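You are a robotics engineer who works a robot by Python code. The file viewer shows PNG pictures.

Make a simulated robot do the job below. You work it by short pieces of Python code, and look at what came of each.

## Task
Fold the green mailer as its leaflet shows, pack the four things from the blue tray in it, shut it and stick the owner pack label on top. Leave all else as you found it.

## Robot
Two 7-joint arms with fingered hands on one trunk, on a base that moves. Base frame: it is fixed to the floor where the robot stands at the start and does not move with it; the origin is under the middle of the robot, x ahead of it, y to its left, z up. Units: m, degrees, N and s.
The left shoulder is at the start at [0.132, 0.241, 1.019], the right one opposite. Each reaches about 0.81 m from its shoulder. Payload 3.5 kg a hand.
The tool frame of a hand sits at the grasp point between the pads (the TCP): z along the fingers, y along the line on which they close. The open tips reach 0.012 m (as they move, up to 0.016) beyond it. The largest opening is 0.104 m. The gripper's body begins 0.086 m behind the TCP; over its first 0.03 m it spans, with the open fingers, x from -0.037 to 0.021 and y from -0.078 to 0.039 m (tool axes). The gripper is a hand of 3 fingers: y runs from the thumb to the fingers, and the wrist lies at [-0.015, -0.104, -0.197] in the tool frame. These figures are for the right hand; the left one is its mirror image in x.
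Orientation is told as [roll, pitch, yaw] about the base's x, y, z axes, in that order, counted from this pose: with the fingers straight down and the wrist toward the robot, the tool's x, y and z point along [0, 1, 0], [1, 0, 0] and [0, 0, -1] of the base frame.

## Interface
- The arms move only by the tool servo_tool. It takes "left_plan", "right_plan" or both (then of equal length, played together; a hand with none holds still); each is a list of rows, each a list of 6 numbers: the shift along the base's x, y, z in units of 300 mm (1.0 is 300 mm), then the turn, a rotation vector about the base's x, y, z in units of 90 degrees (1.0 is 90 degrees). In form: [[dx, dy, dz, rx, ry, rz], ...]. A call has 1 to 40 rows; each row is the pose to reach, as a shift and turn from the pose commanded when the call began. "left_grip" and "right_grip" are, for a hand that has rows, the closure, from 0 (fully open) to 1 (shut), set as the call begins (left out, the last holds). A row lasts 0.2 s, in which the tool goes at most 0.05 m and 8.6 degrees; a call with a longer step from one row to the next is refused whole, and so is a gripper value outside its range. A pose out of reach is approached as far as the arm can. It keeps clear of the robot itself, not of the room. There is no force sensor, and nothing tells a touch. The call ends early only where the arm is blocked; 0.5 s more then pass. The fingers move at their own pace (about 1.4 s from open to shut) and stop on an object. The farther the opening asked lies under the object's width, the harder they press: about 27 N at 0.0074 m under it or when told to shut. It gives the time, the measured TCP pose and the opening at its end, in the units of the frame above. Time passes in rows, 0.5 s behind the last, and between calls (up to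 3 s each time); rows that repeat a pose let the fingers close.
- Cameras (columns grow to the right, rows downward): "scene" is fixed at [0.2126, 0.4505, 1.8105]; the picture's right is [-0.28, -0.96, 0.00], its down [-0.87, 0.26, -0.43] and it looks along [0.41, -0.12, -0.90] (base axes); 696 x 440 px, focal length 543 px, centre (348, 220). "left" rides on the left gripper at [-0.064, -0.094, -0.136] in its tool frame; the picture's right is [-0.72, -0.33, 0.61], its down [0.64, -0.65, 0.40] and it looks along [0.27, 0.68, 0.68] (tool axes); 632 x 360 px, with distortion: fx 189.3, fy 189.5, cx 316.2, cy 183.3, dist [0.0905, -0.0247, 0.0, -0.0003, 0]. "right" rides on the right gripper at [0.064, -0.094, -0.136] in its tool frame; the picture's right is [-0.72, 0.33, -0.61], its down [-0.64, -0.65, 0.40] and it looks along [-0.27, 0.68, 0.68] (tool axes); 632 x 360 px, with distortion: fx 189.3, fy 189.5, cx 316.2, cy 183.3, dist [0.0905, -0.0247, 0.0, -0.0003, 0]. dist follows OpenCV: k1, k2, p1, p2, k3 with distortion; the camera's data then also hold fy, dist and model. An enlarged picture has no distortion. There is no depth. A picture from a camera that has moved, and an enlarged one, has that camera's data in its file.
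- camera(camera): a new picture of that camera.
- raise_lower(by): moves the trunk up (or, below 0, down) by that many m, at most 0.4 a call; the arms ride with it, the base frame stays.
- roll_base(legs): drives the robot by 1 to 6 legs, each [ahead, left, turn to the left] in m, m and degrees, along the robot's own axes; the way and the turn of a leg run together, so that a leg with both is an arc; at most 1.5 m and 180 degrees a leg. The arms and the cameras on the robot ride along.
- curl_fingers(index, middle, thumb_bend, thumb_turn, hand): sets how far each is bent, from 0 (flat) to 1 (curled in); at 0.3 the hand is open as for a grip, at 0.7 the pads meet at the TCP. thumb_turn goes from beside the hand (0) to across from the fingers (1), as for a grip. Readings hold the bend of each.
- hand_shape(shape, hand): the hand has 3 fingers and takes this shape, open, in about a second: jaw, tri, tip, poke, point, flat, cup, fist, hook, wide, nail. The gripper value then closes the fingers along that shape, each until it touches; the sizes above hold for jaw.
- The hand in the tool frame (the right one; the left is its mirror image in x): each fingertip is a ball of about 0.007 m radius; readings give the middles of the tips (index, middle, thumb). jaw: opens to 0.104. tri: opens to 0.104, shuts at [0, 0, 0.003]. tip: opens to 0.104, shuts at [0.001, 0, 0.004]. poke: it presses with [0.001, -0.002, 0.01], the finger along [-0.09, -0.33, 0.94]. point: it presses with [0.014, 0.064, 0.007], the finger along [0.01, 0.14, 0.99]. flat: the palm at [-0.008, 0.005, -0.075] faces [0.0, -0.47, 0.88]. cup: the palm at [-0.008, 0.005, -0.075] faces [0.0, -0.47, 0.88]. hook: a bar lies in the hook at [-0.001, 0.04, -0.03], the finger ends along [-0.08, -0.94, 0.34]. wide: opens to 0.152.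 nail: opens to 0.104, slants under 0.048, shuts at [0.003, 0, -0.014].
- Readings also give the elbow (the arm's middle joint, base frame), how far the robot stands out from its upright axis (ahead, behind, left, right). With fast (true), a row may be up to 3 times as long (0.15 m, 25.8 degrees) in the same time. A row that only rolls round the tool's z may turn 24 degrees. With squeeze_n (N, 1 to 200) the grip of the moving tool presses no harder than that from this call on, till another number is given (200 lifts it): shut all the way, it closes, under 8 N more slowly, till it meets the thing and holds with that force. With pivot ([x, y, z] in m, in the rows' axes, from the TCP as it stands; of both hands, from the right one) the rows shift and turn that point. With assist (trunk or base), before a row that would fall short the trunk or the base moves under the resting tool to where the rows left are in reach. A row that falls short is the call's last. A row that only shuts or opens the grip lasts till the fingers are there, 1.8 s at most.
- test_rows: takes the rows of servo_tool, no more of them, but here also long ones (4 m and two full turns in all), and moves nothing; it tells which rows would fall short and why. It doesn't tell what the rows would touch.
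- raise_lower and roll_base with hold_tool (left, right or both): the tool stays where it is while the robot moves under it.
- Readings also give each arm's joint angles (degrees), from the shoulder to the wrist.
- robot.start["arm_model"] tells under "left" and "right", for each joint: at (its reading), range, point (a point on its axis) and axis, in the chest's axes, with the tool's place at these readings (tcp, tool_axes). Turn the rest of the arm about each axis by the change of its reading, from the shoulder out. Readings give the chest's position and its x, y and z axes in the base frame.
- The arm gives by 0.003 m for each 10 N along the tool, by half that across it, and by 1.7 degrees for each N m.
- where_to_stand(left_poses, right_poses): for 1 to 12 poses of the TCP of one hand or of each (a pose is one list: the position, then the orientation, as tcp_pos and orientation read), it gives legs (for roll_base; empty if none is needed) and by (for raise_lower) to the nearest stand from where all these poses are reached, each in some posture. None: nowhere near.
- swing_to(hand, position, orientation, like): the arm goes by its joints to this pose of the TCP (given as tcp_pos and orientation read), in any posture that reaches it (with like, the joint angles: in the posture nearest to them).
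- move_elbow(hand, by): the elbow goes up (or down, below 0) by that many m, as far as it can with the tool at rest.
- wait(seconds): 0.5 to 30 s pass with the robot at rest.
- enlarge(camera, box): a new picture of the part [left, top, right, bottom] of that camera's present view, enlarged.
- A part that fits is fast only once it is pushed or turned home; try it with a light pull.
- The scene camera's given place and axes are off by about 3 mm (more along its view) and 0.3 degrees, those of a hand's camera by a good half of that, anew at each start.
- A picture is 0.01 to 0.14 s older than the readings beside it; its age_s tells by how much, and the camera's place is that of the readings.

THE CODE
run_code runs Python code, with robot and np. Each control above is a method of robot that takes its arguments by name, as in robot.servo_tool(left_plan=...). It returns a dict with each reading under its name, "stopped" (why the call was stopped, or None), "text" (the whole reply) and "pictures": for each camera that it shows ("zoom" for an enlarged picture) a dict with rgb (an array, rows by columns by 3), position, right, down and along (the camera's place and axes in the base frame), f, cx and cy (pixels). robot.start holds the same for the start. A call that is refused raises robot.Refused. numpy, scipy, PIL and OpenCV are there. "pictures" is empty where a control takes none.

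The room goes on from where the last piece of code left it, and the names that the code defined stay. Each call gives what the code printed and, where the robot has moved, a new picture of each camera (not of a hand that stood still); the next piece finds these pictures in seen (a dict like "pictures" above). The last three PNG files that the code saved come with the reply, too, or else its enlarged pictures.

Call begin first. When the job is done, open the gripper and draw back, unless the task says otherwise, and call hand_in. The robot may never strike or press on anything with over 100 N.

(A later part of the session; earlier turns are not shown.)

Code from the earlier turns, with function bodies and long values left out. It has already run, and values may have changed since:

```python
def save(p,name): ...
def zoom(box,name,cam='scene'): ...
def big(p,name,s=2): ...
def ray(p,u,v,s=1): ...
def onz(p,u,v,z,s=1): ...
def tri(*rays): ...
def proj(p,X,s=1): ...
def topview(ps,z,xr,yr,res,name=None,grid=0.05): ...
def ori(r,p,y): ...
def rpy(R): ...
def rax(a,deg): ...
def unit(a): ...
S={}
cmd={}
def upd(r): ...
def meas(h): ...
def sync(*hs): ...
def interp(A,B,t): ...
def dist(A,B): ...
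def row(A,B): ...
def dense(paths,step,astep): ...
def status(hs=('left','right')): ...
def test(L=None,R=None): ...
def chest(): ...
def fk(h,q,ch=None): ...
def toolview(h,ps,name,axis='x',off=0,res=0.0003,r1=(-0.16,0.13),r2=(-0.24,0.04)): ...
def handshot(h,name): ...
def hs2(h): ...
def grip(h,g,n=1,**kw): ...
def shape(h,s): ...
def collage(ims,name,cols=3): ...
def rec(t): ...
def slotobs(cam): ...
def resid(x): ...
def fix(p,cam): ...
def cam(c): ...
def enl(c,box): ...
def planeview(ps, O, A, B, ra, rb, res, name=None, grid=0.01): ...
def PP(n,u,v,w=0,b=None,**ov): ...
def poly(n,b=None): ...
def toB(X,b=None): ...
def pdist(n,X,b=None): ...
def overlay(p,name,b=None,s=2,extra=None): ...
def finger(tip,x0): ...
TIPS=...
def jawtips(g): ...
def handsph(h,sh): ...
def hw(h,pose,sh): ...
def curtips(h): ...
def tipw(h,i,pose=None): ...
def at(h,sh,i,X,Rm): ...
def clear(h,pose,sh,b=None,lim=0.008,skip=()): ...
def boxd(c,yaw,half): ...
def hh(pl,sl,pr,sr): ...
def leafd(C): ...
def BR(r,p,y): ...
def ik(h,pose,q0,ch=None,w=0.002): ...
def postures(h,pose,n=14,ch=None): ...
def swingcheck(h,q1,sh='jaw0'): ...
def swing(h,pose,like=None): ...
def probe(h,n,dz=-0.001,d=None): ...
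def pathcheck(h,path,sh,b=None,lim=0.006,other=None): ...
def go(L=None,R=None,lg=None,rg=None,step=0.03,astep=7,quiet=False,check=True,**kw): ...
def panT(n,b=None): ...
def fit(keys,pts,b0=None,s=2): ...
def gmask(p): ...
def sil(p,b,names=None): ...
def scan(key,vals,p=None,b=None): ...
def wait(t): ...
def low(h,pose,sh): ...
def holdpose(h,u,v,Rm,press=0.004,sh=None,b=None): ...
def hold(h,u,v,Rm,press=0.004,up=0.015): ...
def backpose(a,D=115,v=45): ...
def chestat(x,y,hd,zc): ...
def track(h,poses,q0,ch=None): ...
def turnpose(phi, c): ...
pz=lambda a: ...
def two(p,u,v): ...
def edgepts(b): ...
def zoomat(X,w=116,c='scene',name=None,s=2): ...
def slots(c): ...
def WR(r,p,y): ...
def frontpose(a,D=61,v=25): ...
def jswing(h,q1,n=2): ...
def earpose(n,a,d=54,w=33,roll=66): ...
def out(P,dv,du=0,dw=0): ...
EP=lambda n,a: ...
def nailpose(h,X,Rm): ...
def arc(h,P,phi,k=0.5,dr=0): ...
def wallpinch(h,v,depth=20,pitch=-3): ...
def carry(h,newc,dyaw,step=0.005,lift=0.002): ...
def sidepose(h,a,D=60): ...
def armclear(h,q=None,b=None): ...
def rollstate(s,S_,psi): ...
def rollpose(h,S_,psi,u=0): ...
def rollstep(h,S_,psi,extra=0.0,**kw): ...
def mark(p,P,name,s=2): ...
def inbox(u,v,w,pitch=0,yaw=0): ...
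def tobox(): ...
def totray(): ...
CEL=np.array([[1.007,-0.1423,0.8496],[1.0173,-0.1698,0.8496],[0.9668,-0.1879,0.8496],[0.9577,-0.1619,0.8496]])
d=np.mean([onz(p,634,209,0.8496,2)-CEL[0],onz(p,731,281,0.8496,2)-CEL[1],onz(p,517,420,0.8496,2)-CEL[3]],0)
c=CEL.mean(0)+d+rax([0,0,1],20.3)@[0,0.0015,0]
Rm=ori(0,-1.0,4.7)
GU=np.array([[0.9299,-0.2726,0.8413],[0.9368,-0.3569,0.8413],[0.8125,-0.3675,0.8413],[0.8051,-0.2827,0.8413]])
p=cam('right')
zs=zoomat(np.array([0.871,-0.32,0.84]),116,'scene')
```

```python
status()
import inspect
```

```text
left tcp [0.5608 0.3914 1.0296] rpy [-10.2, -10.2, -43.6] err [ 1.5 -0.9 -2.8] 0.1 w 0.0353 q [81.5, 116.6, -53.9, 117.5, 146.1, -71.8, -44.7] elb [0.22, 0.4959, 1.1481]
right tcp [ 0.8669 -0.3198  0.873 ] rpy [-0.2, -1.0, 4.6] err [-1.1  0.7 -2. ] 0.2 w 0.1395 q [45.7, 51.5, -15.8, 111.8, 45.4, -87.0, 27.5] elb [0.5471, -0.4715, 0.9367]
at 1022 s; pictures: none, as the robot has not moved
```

```python
p=cam('right'); big(p,'a.png',2)
zs=zoomat(np.array([0.87,-0.29,0.84]),130,name='b.png')
ps=cam('scene'); big(ps,'c.png',2)
print(TIPS['jaw0'],TIPS['jaw1'],TIPS['wide'])
```

```text
[[0.006, 0.059, 0.003], [-0.011, 0.059, 0.004], [0, -0.059, 0.002]] [[0.0057, 0.0028, 0.0042], [-0.0111, 0.002, 0.0032], [-0.0006, -0.006, 0.003]] [[0.0063, 0.0811, -0.0135], [-0.0103, 0.0795, -0.012], [0.0069, -0.0765, -0.0101]]
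at 1022 s; pictures: a.png, b.png, c.png
```

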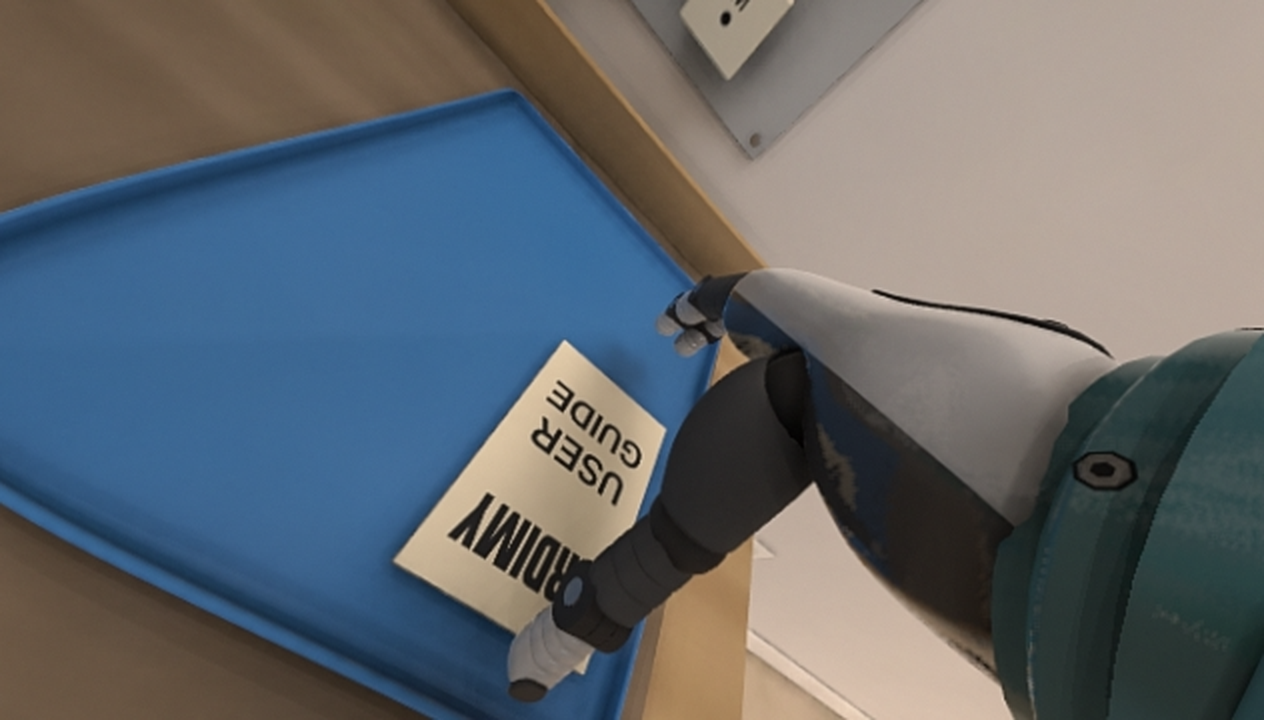

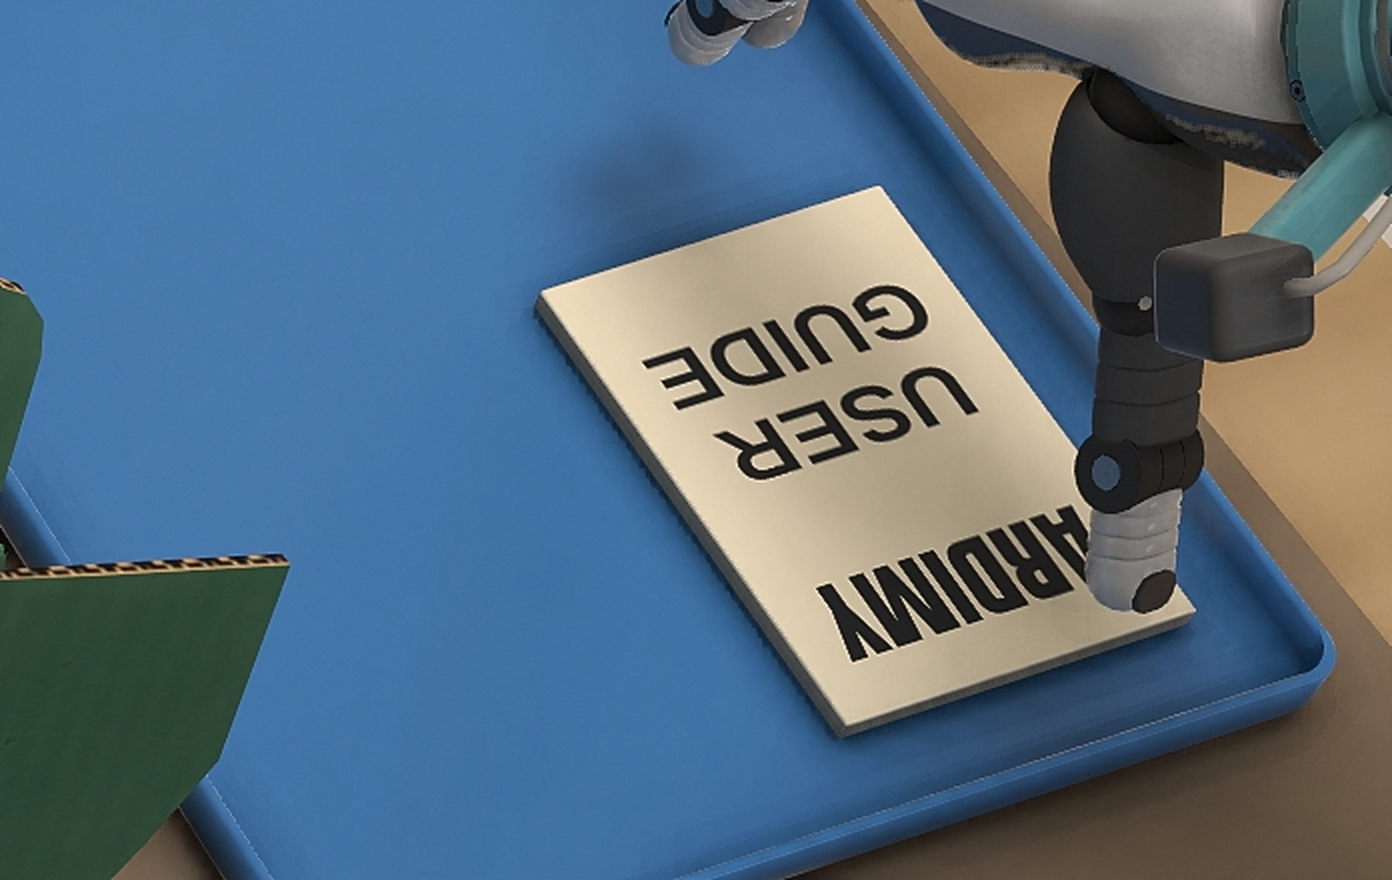

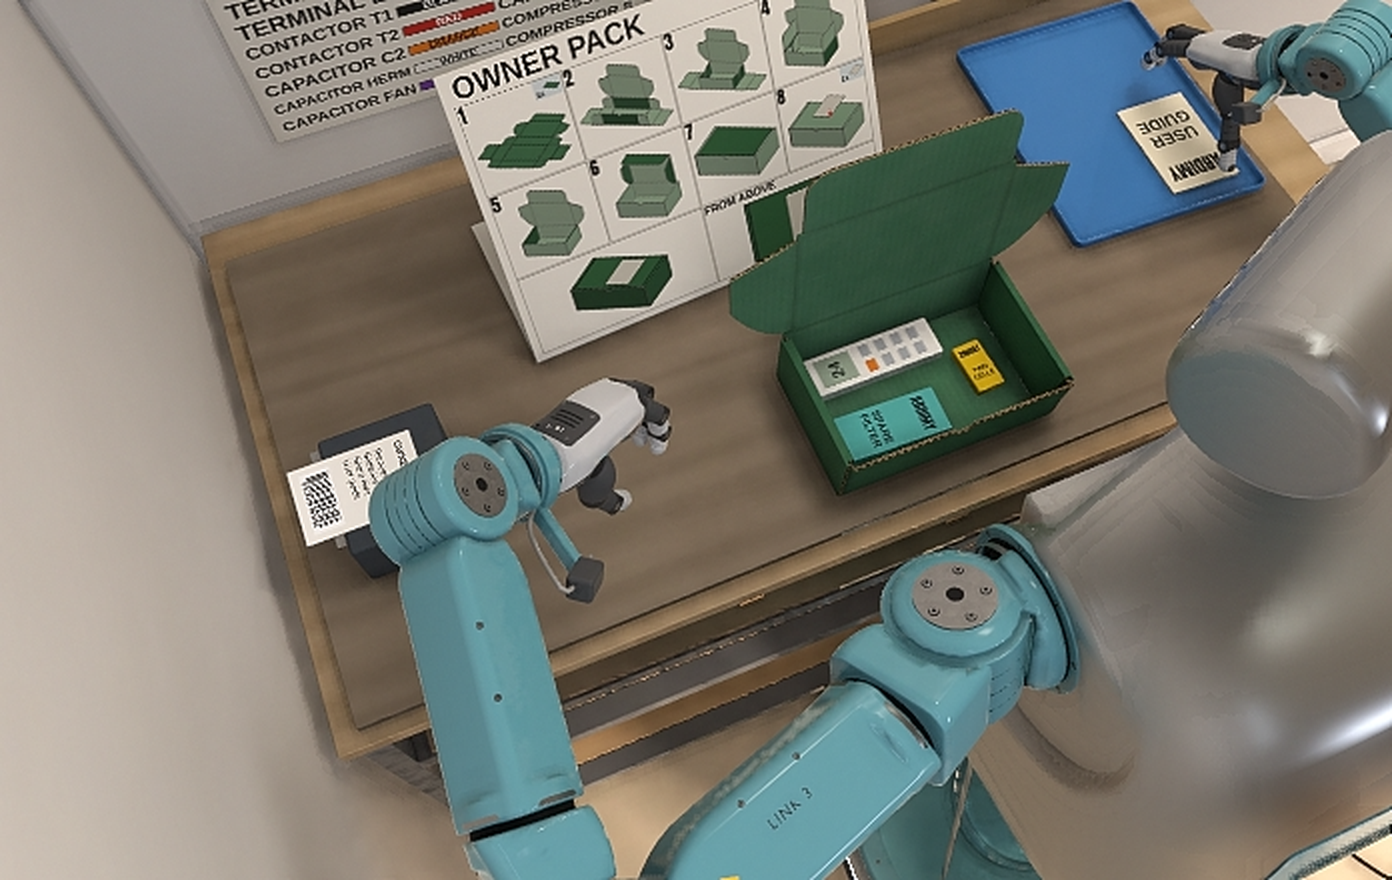

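```python
G4=np.array([onz(zs,u,v,0.8413,2) for u,v in [(541,291),(879,185),(1195,609),(846,724)]])
print(G4, G4.mean(0))
G3=np.array([onz(p,u,v,0.8413,2) for u,v in [(565,340),(666,428),(586,672),(394,561)]]); print(G3,G3.mean(0))
for (a,b) in [((541,291),(565,340)),((879,185),(666,428)),((846,724),(394,561))]:
    pass
# bottom edge of guide
print(onz(zs,841,737,0.8362,2),onz(zs,535,309,0.8362,2),onz(zs,1190,624,0.8362,2))
for z in (0.8362,0.842,0.848):
    print(z,[np.round(onz(zs,u,v,z,2),4) for u,v in [(850,0),(1085,322),(1320,648),(835,5),(1075,335),(1300,672),(700,868)]])
```

```text
[[ 0.9186 -0.2745  0.8413]
 [ 0.9247 -0.3589  0.8413]
 [ 0.8004 -0.3678  0.8413]
 [ 0.7943 -0.2833  0.8413]] [ 0.8595 -0.3211  0.8413]
[[ 0.9157 -0.2765  0.8413]
 [ 0.9221 -0.3606  0.8413]
 [ 0.7977 -0.3706  0.8413]
 [ 0.7908 -0.2854  0.8413]] [ 0.8566 -0.3233  0.8413]
[ 0.7946 -0.2845  0.8362] [ 0.918  -0.2748  0.8362] [ 0.8002 -0.3691  0.8362]
0.8362 [array([ 0.9792, -0.3825,  0.8362]), array([ 0.8805, -0.3878,  0.8362]), array([ 0.7866, -0.3923,  0.8362]), array([ 0.9788, -0.3786,  0.8362]), array([ 0.8778, -0.384 ,  0.8362]), array([ 0.7822, -0.3851,  0.8362]), array([ 0.7726, -0.2408,  0.8362])]
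0.842 [array([ 0.9747, -0.3776,  0.842 ]), array([ 0.8765, -0.3828,  0.842 ]), array([ 0.7832, -0.3873,  0.842 ]), array([ 0.9743, -0.3737,  0.842 ]), array([ 0.8739, -0.379 ,  0.842 ]), array([ 0.7788, -0.3801,  0.842 ]), array([ 0.7692, -0.2368,  0.842 ])]
0.848 [array([ 0.97  , -0.3725,  0.848 ]), array([ 0.8724, -0.3777,  0.848 ]), array([ 0.7797, -0.3821,  0.848 ]), array([ 0.9696, -0.3686,  0.848 ]), array([ 0.8698, -0.3739,  0.848 ]), array([ 0.7753, -0.375 ,  0.848 ]), array([ 0.7658, -0.2325,  0.848 ])]
at 1022 s; pictures: none, as the robot has not moved
```

```python
GC=np.array([0.858,-0.322,0.8413]); gy=4.2
go(R=(cmd['right'][0]+[0,0,0.03],cmd['right'][1]),quiet=True)
shape('right','jaw'); grip('right',1,squeeze_n=200)
T=(np.r_[GC[:2],0.90],ori(0,0,gy+90))
print(test(R=T))
go(R=T)
print(S['right_fingertips'])
go(R=(np.r_[GC[:2],0.857],T[1]),step=0.015)
probe('right',6)
```

```text
every row is in reach
right fingertips at the last pose, as now bent (base frame): [[0.851, -0.319, 0.894], [0.868, -0.319, 0.895], [0.858, -0.329, 0.895]]
right tcp [ 0.8569 -0.3217  0.898 ] rpy [-0.3, -0.2, 94.3] err [-1.1  0.3 -2. ] 0.4 w 0.0 q [72.0, 46.2, -27.8, 69.3, 92.3, -106.4, -71.6] elb [0.6169, -0.4411, 0.9967]
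[[0.005, 0.003, 0.0043], [-0.0092, -0.0002, 0.0035], [0.0001, -0.0033, 0.0013]]
right tcp [ 0.8576 -0.3224  0.8543] rpy [-0.4, -0.2, 94.1] err [-0.4 -0.4 -2.7] 0.5 w 0.0 q [66.9, 46.0, -27.8, 68.7, 90.9, -102.3, -75.2] elb [0.6107, -0.4432, 0.9781]
[ 0.858 -0.322  0.856] [-0.5  0.8 -1.4] [ 0.1 -0.4 -0.1] tipz [0.8503 0.8512 0.8533] [[0.005, 0.003, 0.0043], [-0.0092, -0.0002, 0.0035], [0.0001, -0.0033, 0.0013]]
[ 0.858 -0.322  0.855] [-1.1 -0.1 -1.8] [ 0.1 -0.4 -0.1] tipz [0.8489 0.8498 0.8519] [[0.005, 0.003, 0.0043], [-0.0092, -0.0002, 0.0035], [0.0001, -0.0033, 0.0013]]
[ 0.858 -0.322  0.854] [-0.5  0.7 -1.1] [ 0.2 -0.4 -0.1] tipz [0.8486 0.8495 0.8516] [[0.005, 0.003, 0.0043], [-0.0092, -0.0002, 0.0035], [0.0001, -0.0033, 0.0013]]
[ 0.858 -0.322  0.853] [-0.5  0.8 -0.2] [ 0.2 -0.4 -0.1] tipz [0.85   0.8494 0.8515] [[0.0054, 0.002, 0.0028], [-0.0092, -0.0002, 0.0035], [0.0001, -0.0033, 0.0013]]
[ 0.858 -0.322  0.852] [-0.6  0.9  0.7] [ 0.2 -0.4 -0.1] tipz [0.8499 0.8493 0.8514] [[0.0054, 0.002, 0.0028], [-0.0092, -0.0002, 0.0035], [0.0001, -0.0033, 0.0013]]
[ 0.858 -0.322  0.851] [-0.6  1.1  1.6] [ 0.2 -0.4 -0.1] tipz [0.8498 0.8492 0.8513] [[0.0054, 0.002, 0.0028], [-0.0092, -0.0002, 0.0035], [0.0001, -0.0033, 0.0013]]
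at 1034 s; pictures: scene, right
```

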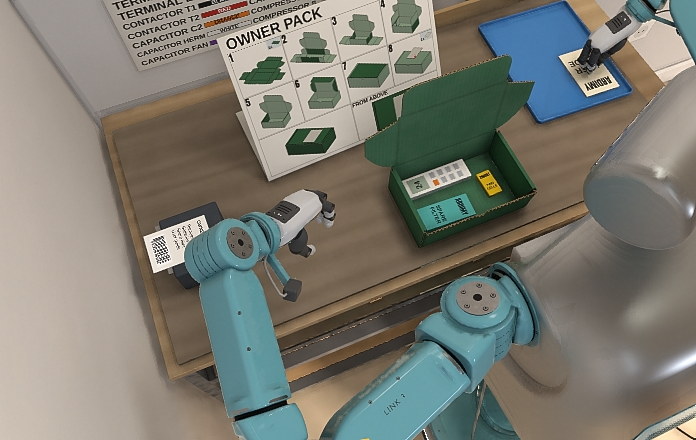

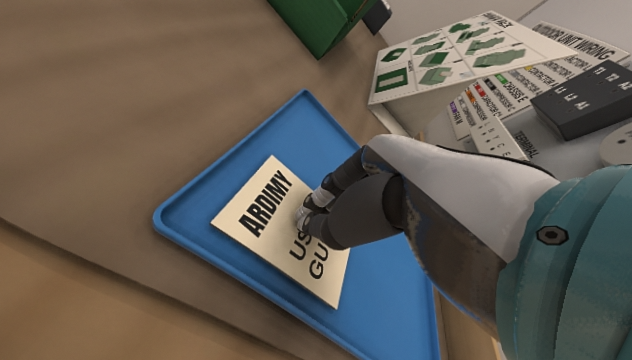

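```python
go(R=(cmd['right'][0]+[0,0,0.001],cmd['right'][1]),quiet=True)
go(R=(cmd['right'][0]+[0.003,0.02,0],cmd['right'][1]),step=0.004)
zs2=zoomat(np.array([0.87,-0.29,0.84]),130,name='b.png')
```

```text
right tcp [ 0.8606 -0.3021  0.8524] rpy [-0.4, -0.1, 94.1] err [-0.4 -0.1  0.4] 0.4 w 0.0 q [67.4, 44.8, -30.0, 69.9, 91.1, -100.2, -73.2] elb [0.6131, -0.436, 0.9794]
at 1036 s; pictures: scene, right, b.png
```

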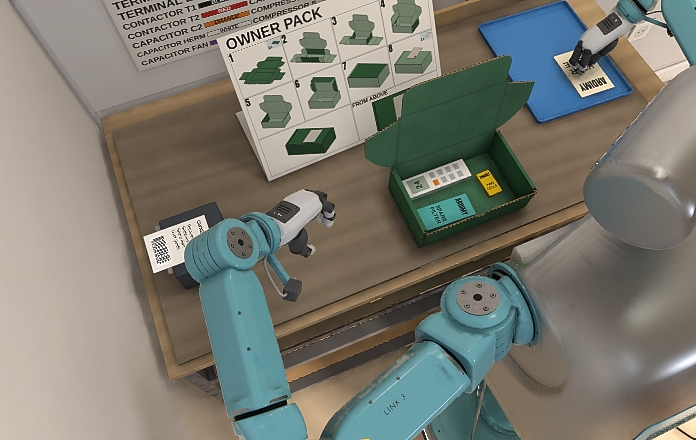

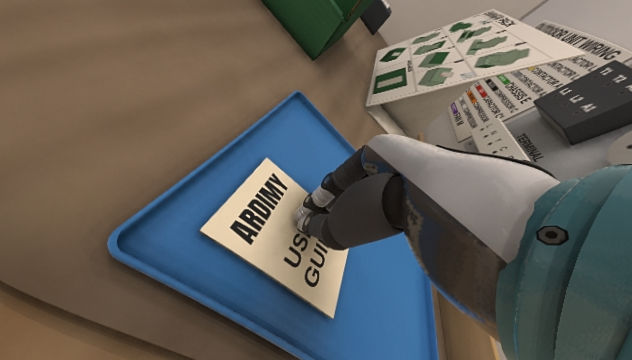

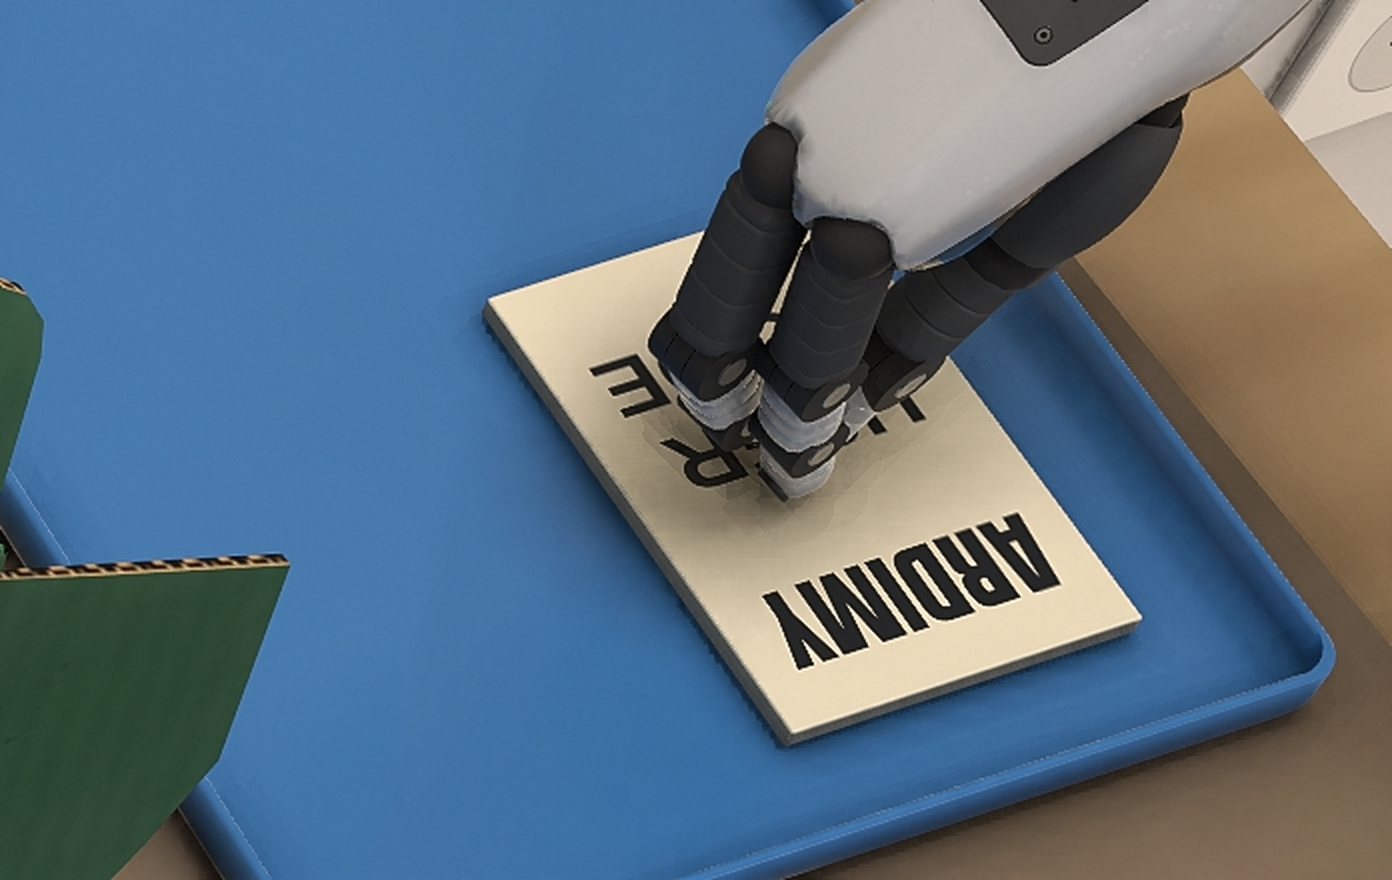

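```python
go(R=(cmd['right'][0]+[0.002,0.015,0],cmd['right'][1]),step=0.004)
go(R=(cmd['right'][0]+[0,-0.004,0.04],cmd['right'][1]),step=0.01)
grip('right',0.0)
p=cam('right'); big(p,'a.png',2)
zs2=zoomat(np.array([0.87,-0.29,0.84]),130,name='b.png')
```

```text
right tcp [ 0.8608 -0.288   0.8522] rpy [-0.3, -0.1, 94.1] err [-2.2 -1.   0.2] 0.3 w 0.0 q [67.5, 43.4, -30.4, 70.9, 90.4, -99.6, -71.4] elb [0.6181, -0.4294, 0.9717]
right tcp [ 0.8621 -0.2908  0.8913] rpy [-0.3, -0.1, 94.1] err [-0.9  0.2 -0.7] 0.3 w 0.0 q [71.8, 43.7, -29.7, 71.1, 91.5, -103.6, -68.5] elb [0.6256, -0.4315, 0.9917]
at 1045 s; pictures: scene, right, a.png, b.png
```

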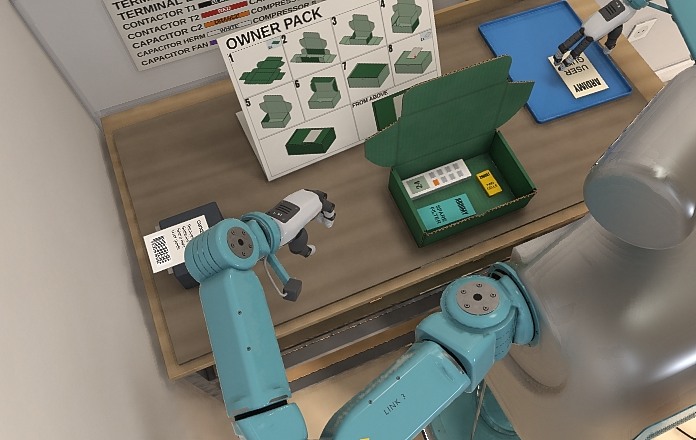

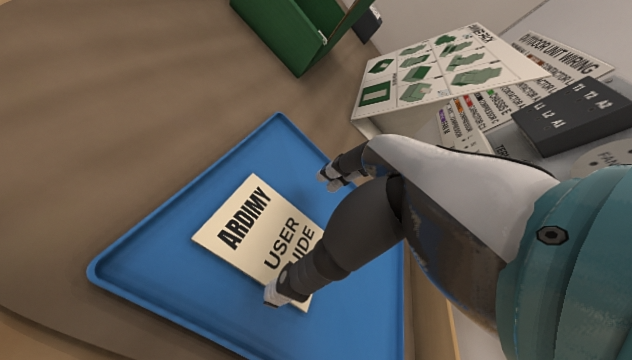

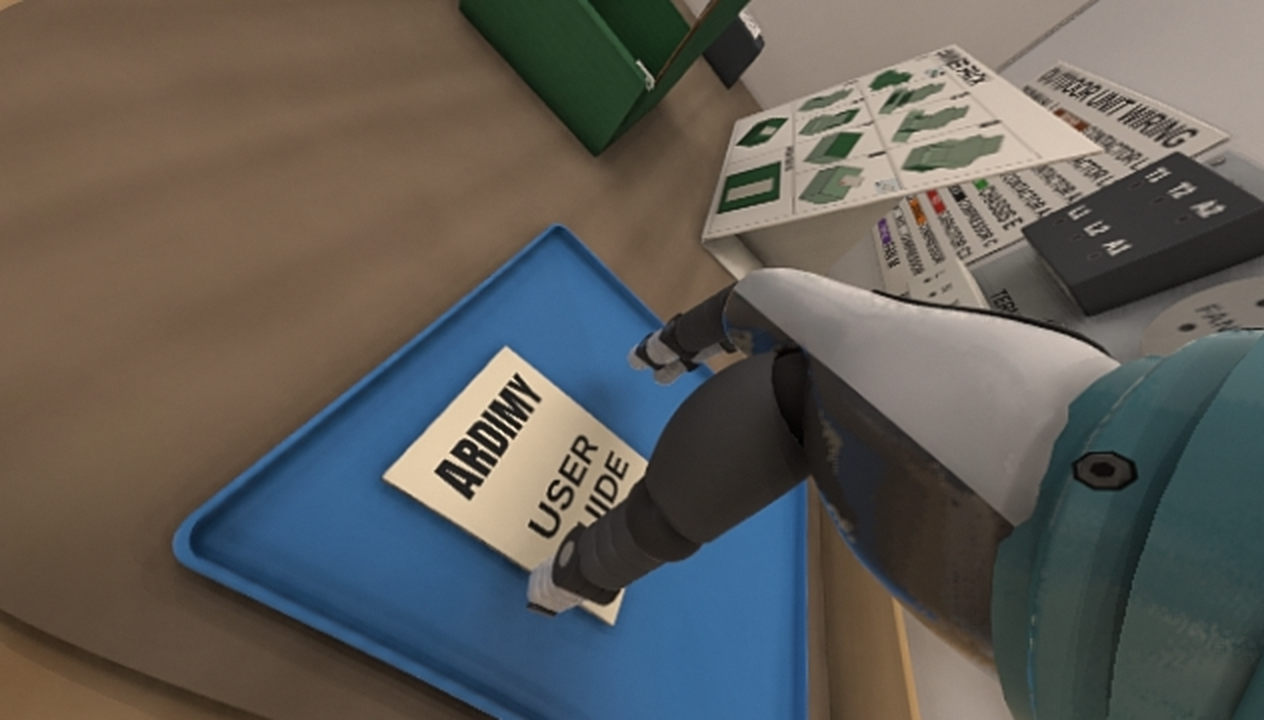

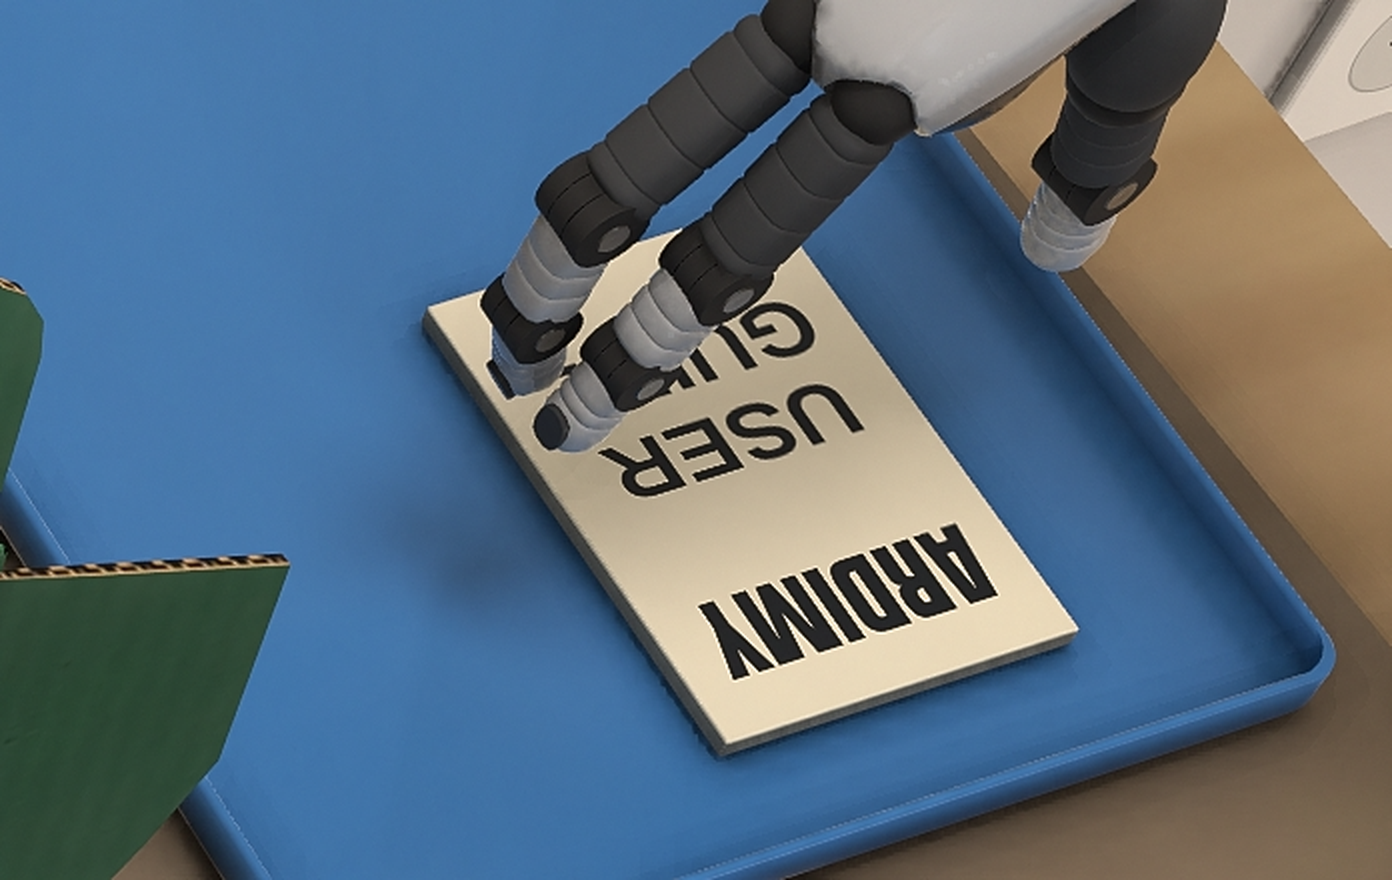

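```python
G4=np.array([onz(zs2,u,v,0.8423,2) for u,v in [(427,307),(1078,629),(726,743)]]); print(G4,(G4[0]+G4[1])/2)
G3=np.array([onz(p,u,v,0.8423,2) for u,v in [(505,347),(385,478),(613,622)]]); print(G3,(G3[0]+G3[2])/2)
GC=((G4[0]+G4[1])/2+(G3[0]+G3[2])/2)/2
gy=np.degrees(np.arctan2(*(G4[0]-G4[2])[[1,0]])); gy2=np.degrees(np.arctan2(*(G3[2]-G3[1])[[1,0]])); print(GC,gy,gy2)
gy=(gy+gy2)/2
grip('right',0.07); print(S['right_fingertips'])
Rm=ori(0,-1,gy+90)
go(R=[(np.r_[GC[:2],0.875],Rm),(np.r_[GC[:2],0.852],Rm)],step=0.01)
probe('right',5)
p=cam('right'); big(p,'a.png',2)
zs2=zoomat(np.array([0.87,-0.29,0.84]),130,name='b.png')
```

```text
[[ 0.9208 -0.2481  0.8423]
 [ 0.8021 -0.3408  0.8423]
 [ 0.7964 -0.2563  0.8423]] [ 0.8615 -0.2945  0.8423]
[[ 0.7955 -0.2608  0.8423]
 [ 0.8017 -0.3439  0.8423]
 [ 0.924  -0.3353  0.8423]] [ 0.8597 -0.2981  0.8423]
[ 0.8606 -0.2963  0.8423] 3.7701114565595177 4.012335012752048
[[0.0057, 0.0565, 0.0046], [-0.0109, 0.0556, 0.004], [0.0002, -0.057, 0.0016]]
right tcp [ 0.8594 -0.2953  0.8522] rpy [0.0, -1.1, 94.1] err [-1.2  1.   0.2] 0.2 w 0.0941 q [66.8, 44.1, -29.2, 70.1, 91.1, -100.3, -72.8] elb [0.6131, -0.4329, 0.9743]
[ 0.8606 -0.2963  0.851 ] [-1.6  0.8 -1.1] [-0.   0.   0.3] tipz [0.8463 0.8474 0.8466] [[0.0057, 0.0565, 0.0046], [-0.0106, 0.0547, 0.0035], [0.0, -0.0549, 0.0023]]
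[ 0.8606 -0.2963  0.85  ] [-0.5  1.2  0.1] [-0.   0.1  0.3] tipz [0.8465 0.8475 0.8468] [[0.0057, 0.0565, 0.0046], [-0.0106, 0.0547, 0.0035], [0.0, -0.0549, 0.0023]]
[ 0.8606 -0.2963  0.849 ] [-1.   1.6 -1.7] [-0.   0.1  0.3] tipz [0.8437 0.8447 0.844 ] [[0.0057, 0.0565, 0.0046], [-0.0106, 0.0547, 0.0035], [0.0, -0.0549, 0.0023]]
[ 0.8606 -0.2963  0.848 ] [-1.5  0.3 -0.9] [-0.   0.   0.3] tipz [0.8435 0.8446 0.8438] [[0.0057, 0.0565, 0.0046], [-0.0106, 0.0547, 0.0035], [0.0, -0.0549, 0.0023]]
[ 0.8606 -0.2963  0.847 ] [-1.5  0.4 -0.1] [-0.   0.   0.3] tipz [0.8433 0.8444 0.8435] [[0.0057, 0.0565, 0.0046], [-0.0106, 0.0547, 0.0035], [0.0003, -0.0568, 0.0024]]
at 1051 s; pictures: scene, right, a.png, b.png
```

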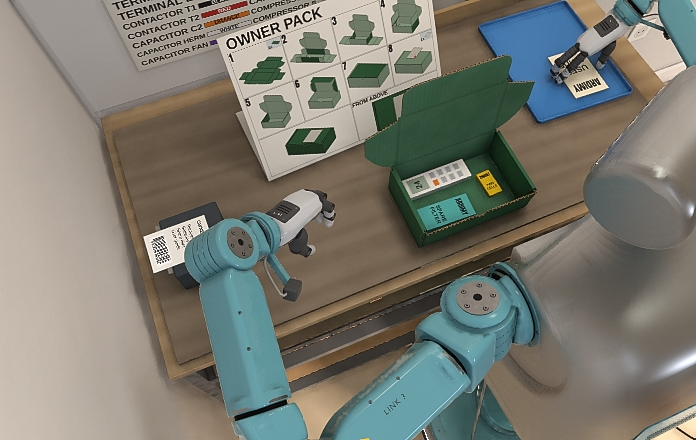

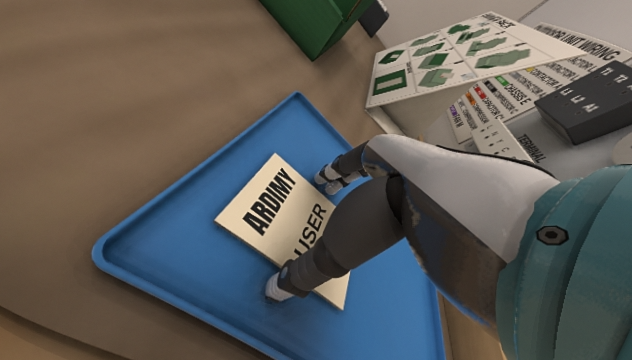

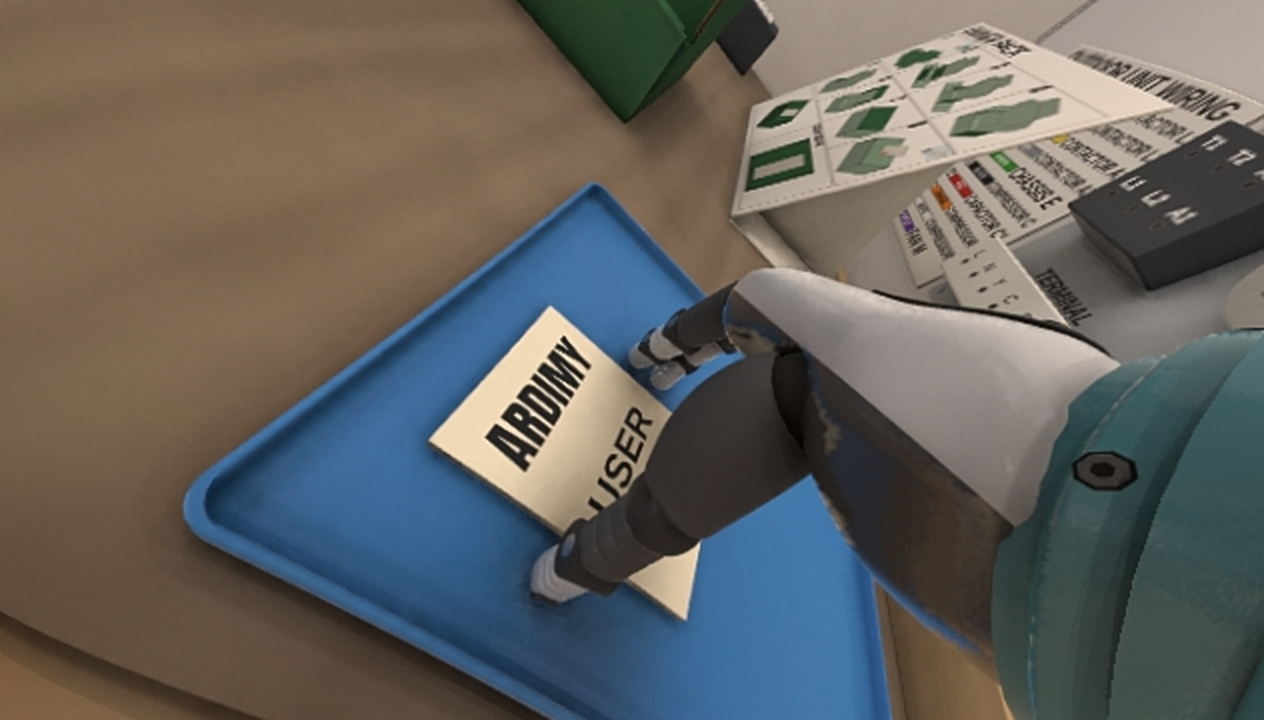

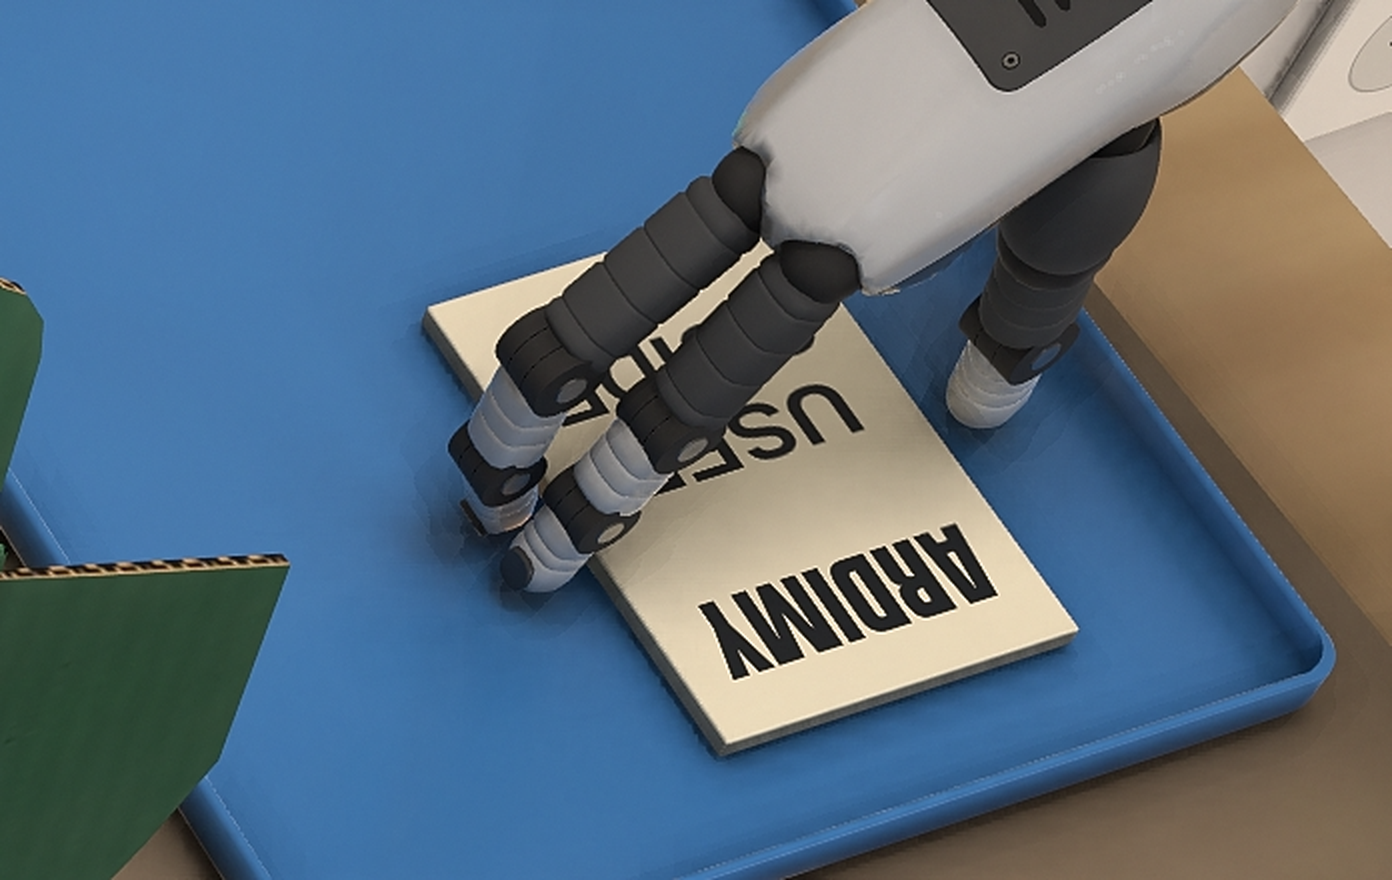

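```python
grip('right',0.15,n=3,squeeze_n=9); print(S['right_fingertips'],S['right_opening'] if 'right_opening' in S else '')
status(['right'])
grip('right',0.27,n=6,squeeze_n=9); print(S['right_fingertips']); status(['right']); print([tipw('right',i) for i in range(3)])
go(R=(cmd['right'][0]+[0,0,0.012],cmd['right'][1]),step=0.003); print(S['right_fingertips'])
p=cam('right'); big(p,'a.png',2)
zs2=zoomat(np.array([0.87,-0.29,0.84]),130,name='b.png')
```

```text
[[0.0063, 0.0489, 0.0044], [-0.0109, 0.0499, 0.0042], [-0.0001, -0.0483, 0.0047]] 
right tcp [ 0.8591 -0.2963  0.8476] rpy [-0.1, -0.7, 94.1] err [-1.5 -0.   0.6] 0.4 w 0.0862 q [66.5, 44.0, -29.3, 70.0, 90.8, -100.0, -73.0] elb [0.6152, -0.4326, 0.9733]
[[0.0058, 0.047, 0.0046], [-0.0112, 0.048, 0.004], [-0.0005, -0.047, 0.0023]]
right tcp [ 0.8592 -0.2965  0.8476] rpy [0.0, -0.9, 94.2] err [-1.4 -0.2  0.6] 0.3 w 0.0798 q [66.5, 44.0, -29.3, 69.9, 90.9, -100.0, -73.1] elb [0.6152, -0.4326, 0.9733]
[array([ 0.85  , -0.25  ,  0.8437]), array([ 0.8669, -0.2478,  0.8444]), array([ 0.8631, -0.3433,  0.8446])]
right tcp [ 0.8594 -0.2948  0.8579] rpy [0.1, -1.0, 94.2] err [-1.2  1.5 -1.1] 0.3 w 0.0735 q [67.5, 44.1, -29.0, 70.3, 91.2, -101.0, -72.0] elb [0.618, -0.4321, 0.9751]
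[[0.0058, 0.0444, 0.0045], [-0.0115, 0.0448, 0.0038], [0.0, -0.0455, 0.0026]]
at 1055 s; pictures: scene, right, a.png, b.png
```

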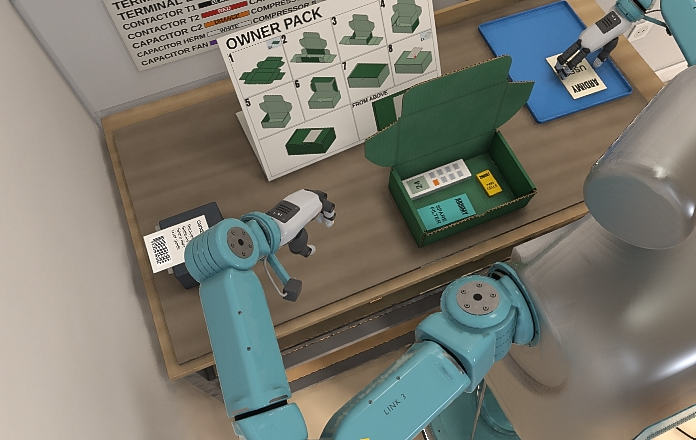

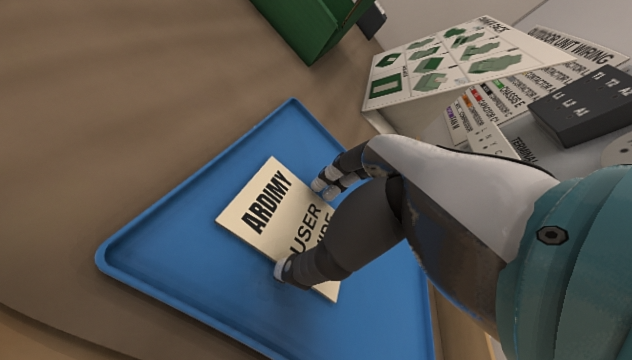

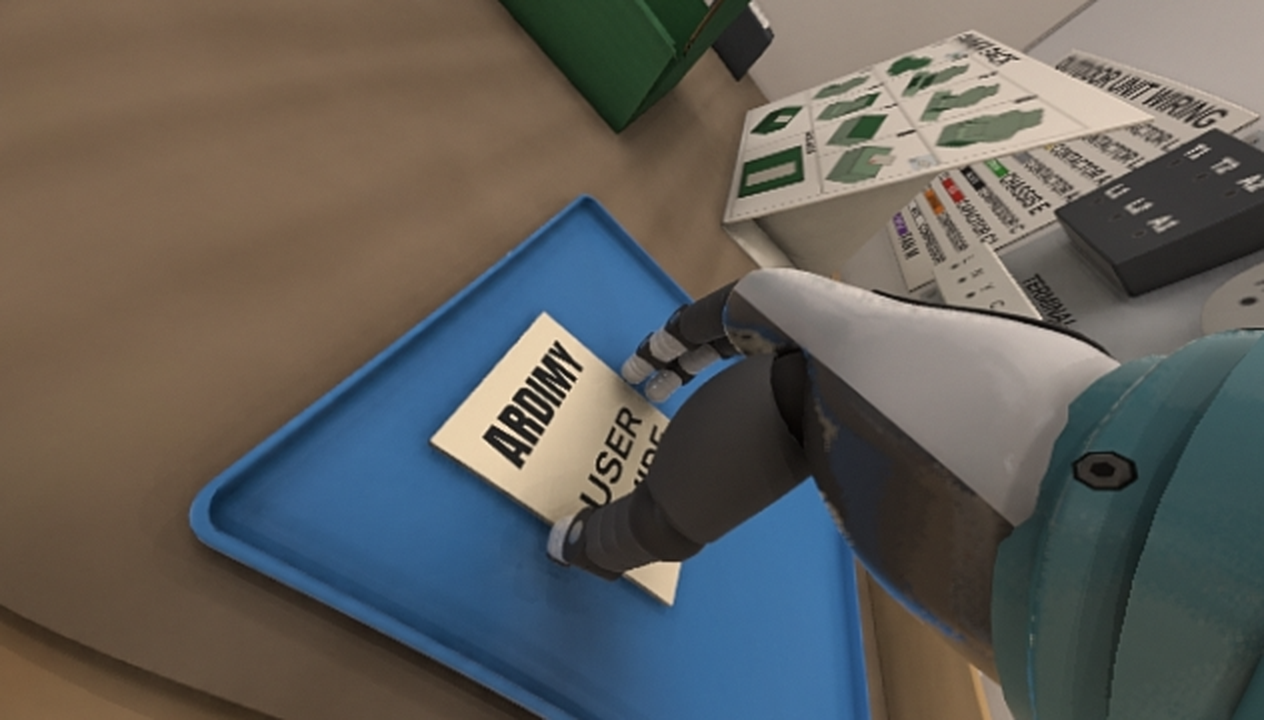

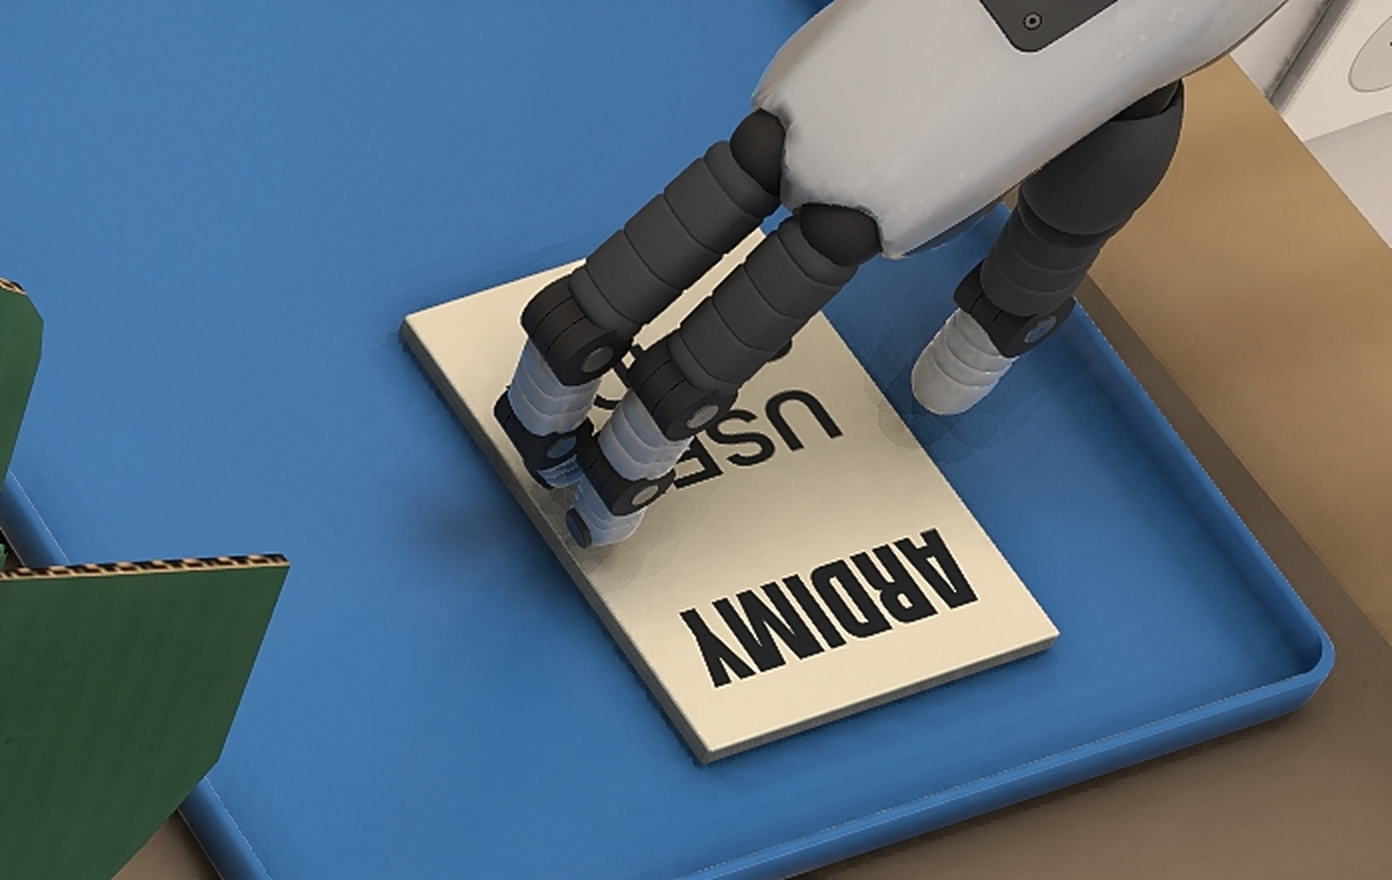

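```python
G4=np.array([onz(zs2,u,v,0.8413,2) for u,v in [(404,316),(1058,633),(708,750)]]); print(G4,(G4[0]+G4[1])/2)
G3=np.array([onz(p,u,v,0.8413,2) for u,v in [(544,312),(431,439),(671,602)]]); print(G3,(G3[0]+G3[2])/2)
GC=((G4[0]+G4[1])/2+(G3[0]+G3[2])/2)/2
gy=np.degrees(np.arctan2(*(G4[0]-G4[2])[[1,0]])); gy2=np.degrees(np.arctan2(*(G3[2]-G3[1])[[1,0]])); print(GC,gy,gy2)
gy=(gy+gy2)/2
grip('right',0.08,n=3); print(S['right_fingertips'])
Rm=ori(0,-1,gy+90)
go(R=[(np.r_[GC[:2],0.858],Rm),(np.r_[GC[:2],0.849],Rm)],step=0.005)
probe('right',5)
print([k for k in S if k.startswith('right')])
print(S['last']['text'])
zs2=zoomat(np.array([0.86,-0.285,0.84]),116,name='b.png')
```

```text
[[ 0.9207 -0.2429  0.8413]
 [ 0.8029 -0.3371  0.8413]
 [ 0.7964 -0.2526  0.8413]] [ 0.8618 -0.29    0.8413]
[[ 0.7961 -0.2538  0.8413]
 [ 0.8023 -0.3382  0.8413]
 [ 0.9269 -0.3284  0.8413]] [ 0.8615 -0.2911  0.8413]
[ 0.8617 -0.2905  0.8413] 4.448694562829859 4.526180202155184
[[0.0056, 0.0546, 0.0042], [-0.0113, 0.0555, 0.0035], [-0.0002, -0.0563, 0.0024]]
right tcp [ 0.8604 -0.2909  0.8474] rpy [0.1, -1.1, 94.6] err [-1.3 -0.4 -1.6] 0.2 w 0.0937 q [66.8, 43.3, -29.4, 69.9, 90.6, -100.1, -72.9] elb [0.6171, -0.4295, 0.9726]
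[ 0.8617 -0.2905  0.848 ] [-0.8  0.1 -1.2] [0.1 0.1 0.1] tipz [0.8437 0.8443 0.8433] [[0.0056, 0.0546, 0.0042], [-0.0113, 0.0555, 0.0035], [-0.0002, -0.0563, 0.0024]]
[ 0.8617 -0.2905  0.847 ] [-0.8  0.2 -0.3] [0.1 0.1 0.1] tipz [0.8436 0.8442 0.8432] [[0.0056, 0.0546, 0.0042], [-0.0113, 0.0555, 0.0035], [-0.0002, -0.0563, 0.0024]]
[ 0.8617 -0.2905  0.846 ] [-0.8  0.2  0.5] [0.1 0.1 0.1] tipz [0.8434 0.844  0.843 ] [[0.0056, 0.0546, 0.0042], [-0.0113, 0.0555, 0.0035], [-0.0002, -0.0563, 0.0024]]
[ 0.8617 -0.2905  0.845 ] [-0.8  0.4  1.3] [ 0.3 -0.1  0.1] tipz [0.8433 0.8441 0.8426] [[0.0056, 0.0546, 0.0042], [-0.0113, 0.0555, 0.0035], [-0.0002, -0.0563, 0.0024]]
[ 0.8617 -0.2905  0.844 ] [-2.  -0.4  1.5] [ 0.5 -0.2  0.2] tipz [0.8427 0.8435 0.842 ] [[0.0056, 0.0546, 0.0042], [-0.0113, 0.0555, 0.0035], [0.0, -0.056, 0.002]]
['right_tcp_pos', 'right_orientation', 'right_grip_width', 'right_shape', 'right_bend', 'right_fingertips', 'right_joint angles', 'right_elbow', "right joints allow a turn about the tool's z of", 'right hand out of reach, approached as far as the arm can']
time_s: 1059.6
left_tcp_pos: [0.5605, 0.3912, 1.0296]
left_orientation: [-10.2, -10.2, -43.6]
left_grip_width: 0.0353
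left_shape: jaw
left_bend: [0.57, 0.56, 0.57, 1.0]
left_fingertips: [[-0.0062, 0.025, 0.0039], [0.0111, 0.0258, 0.0042], [0.0, -0.0253, 0.0032]]
left_joint angles: [81.4, 116.5, -54.1, 117.5, 146.0, -71.7, -44.8]
left_elbow: [0.2211, 0.4936, 1.1462]
right_tcp_pos: [0.8597, -0.2909, 0.8455]
right_orientation: [-0.2, -1.5, 94.7]
right_grip_width: 0.0903
right_shape: jaw
right_bend: [0.33, 0.33, 0.38, 0.98]
right_fingertips: [[0.0056, 0.0546, 0.0042], [-0.0113, 0.0555, 0.0035], [0.0, -0.056, 0.002]]
right_joint angles: [66.4, 43.2, -29.1, 69.6, 90.9, -99.8, -73.4]
right_elbow: [0.6163, -0.4301, 0.9709]
right joints allow a turn about the tool's z of: [230.0, -100.0]
trunk travel left (down, up): [-0.187, 0.567]
robot x, y, heading: [0.2695, -0.0272, 5.9]
stands out: [0.617, 0.24, 0.594, 0.511]
chest position: [0.354, -0.0175, 1.0941]
chest axes: [[0.9672, 0.0985, -0.2341], [-0.1014, 0.9948, -0.0001], [0.2329, 0.0238, 0.9722]]
at 1060 s; pictures: scene, right, b.png
```

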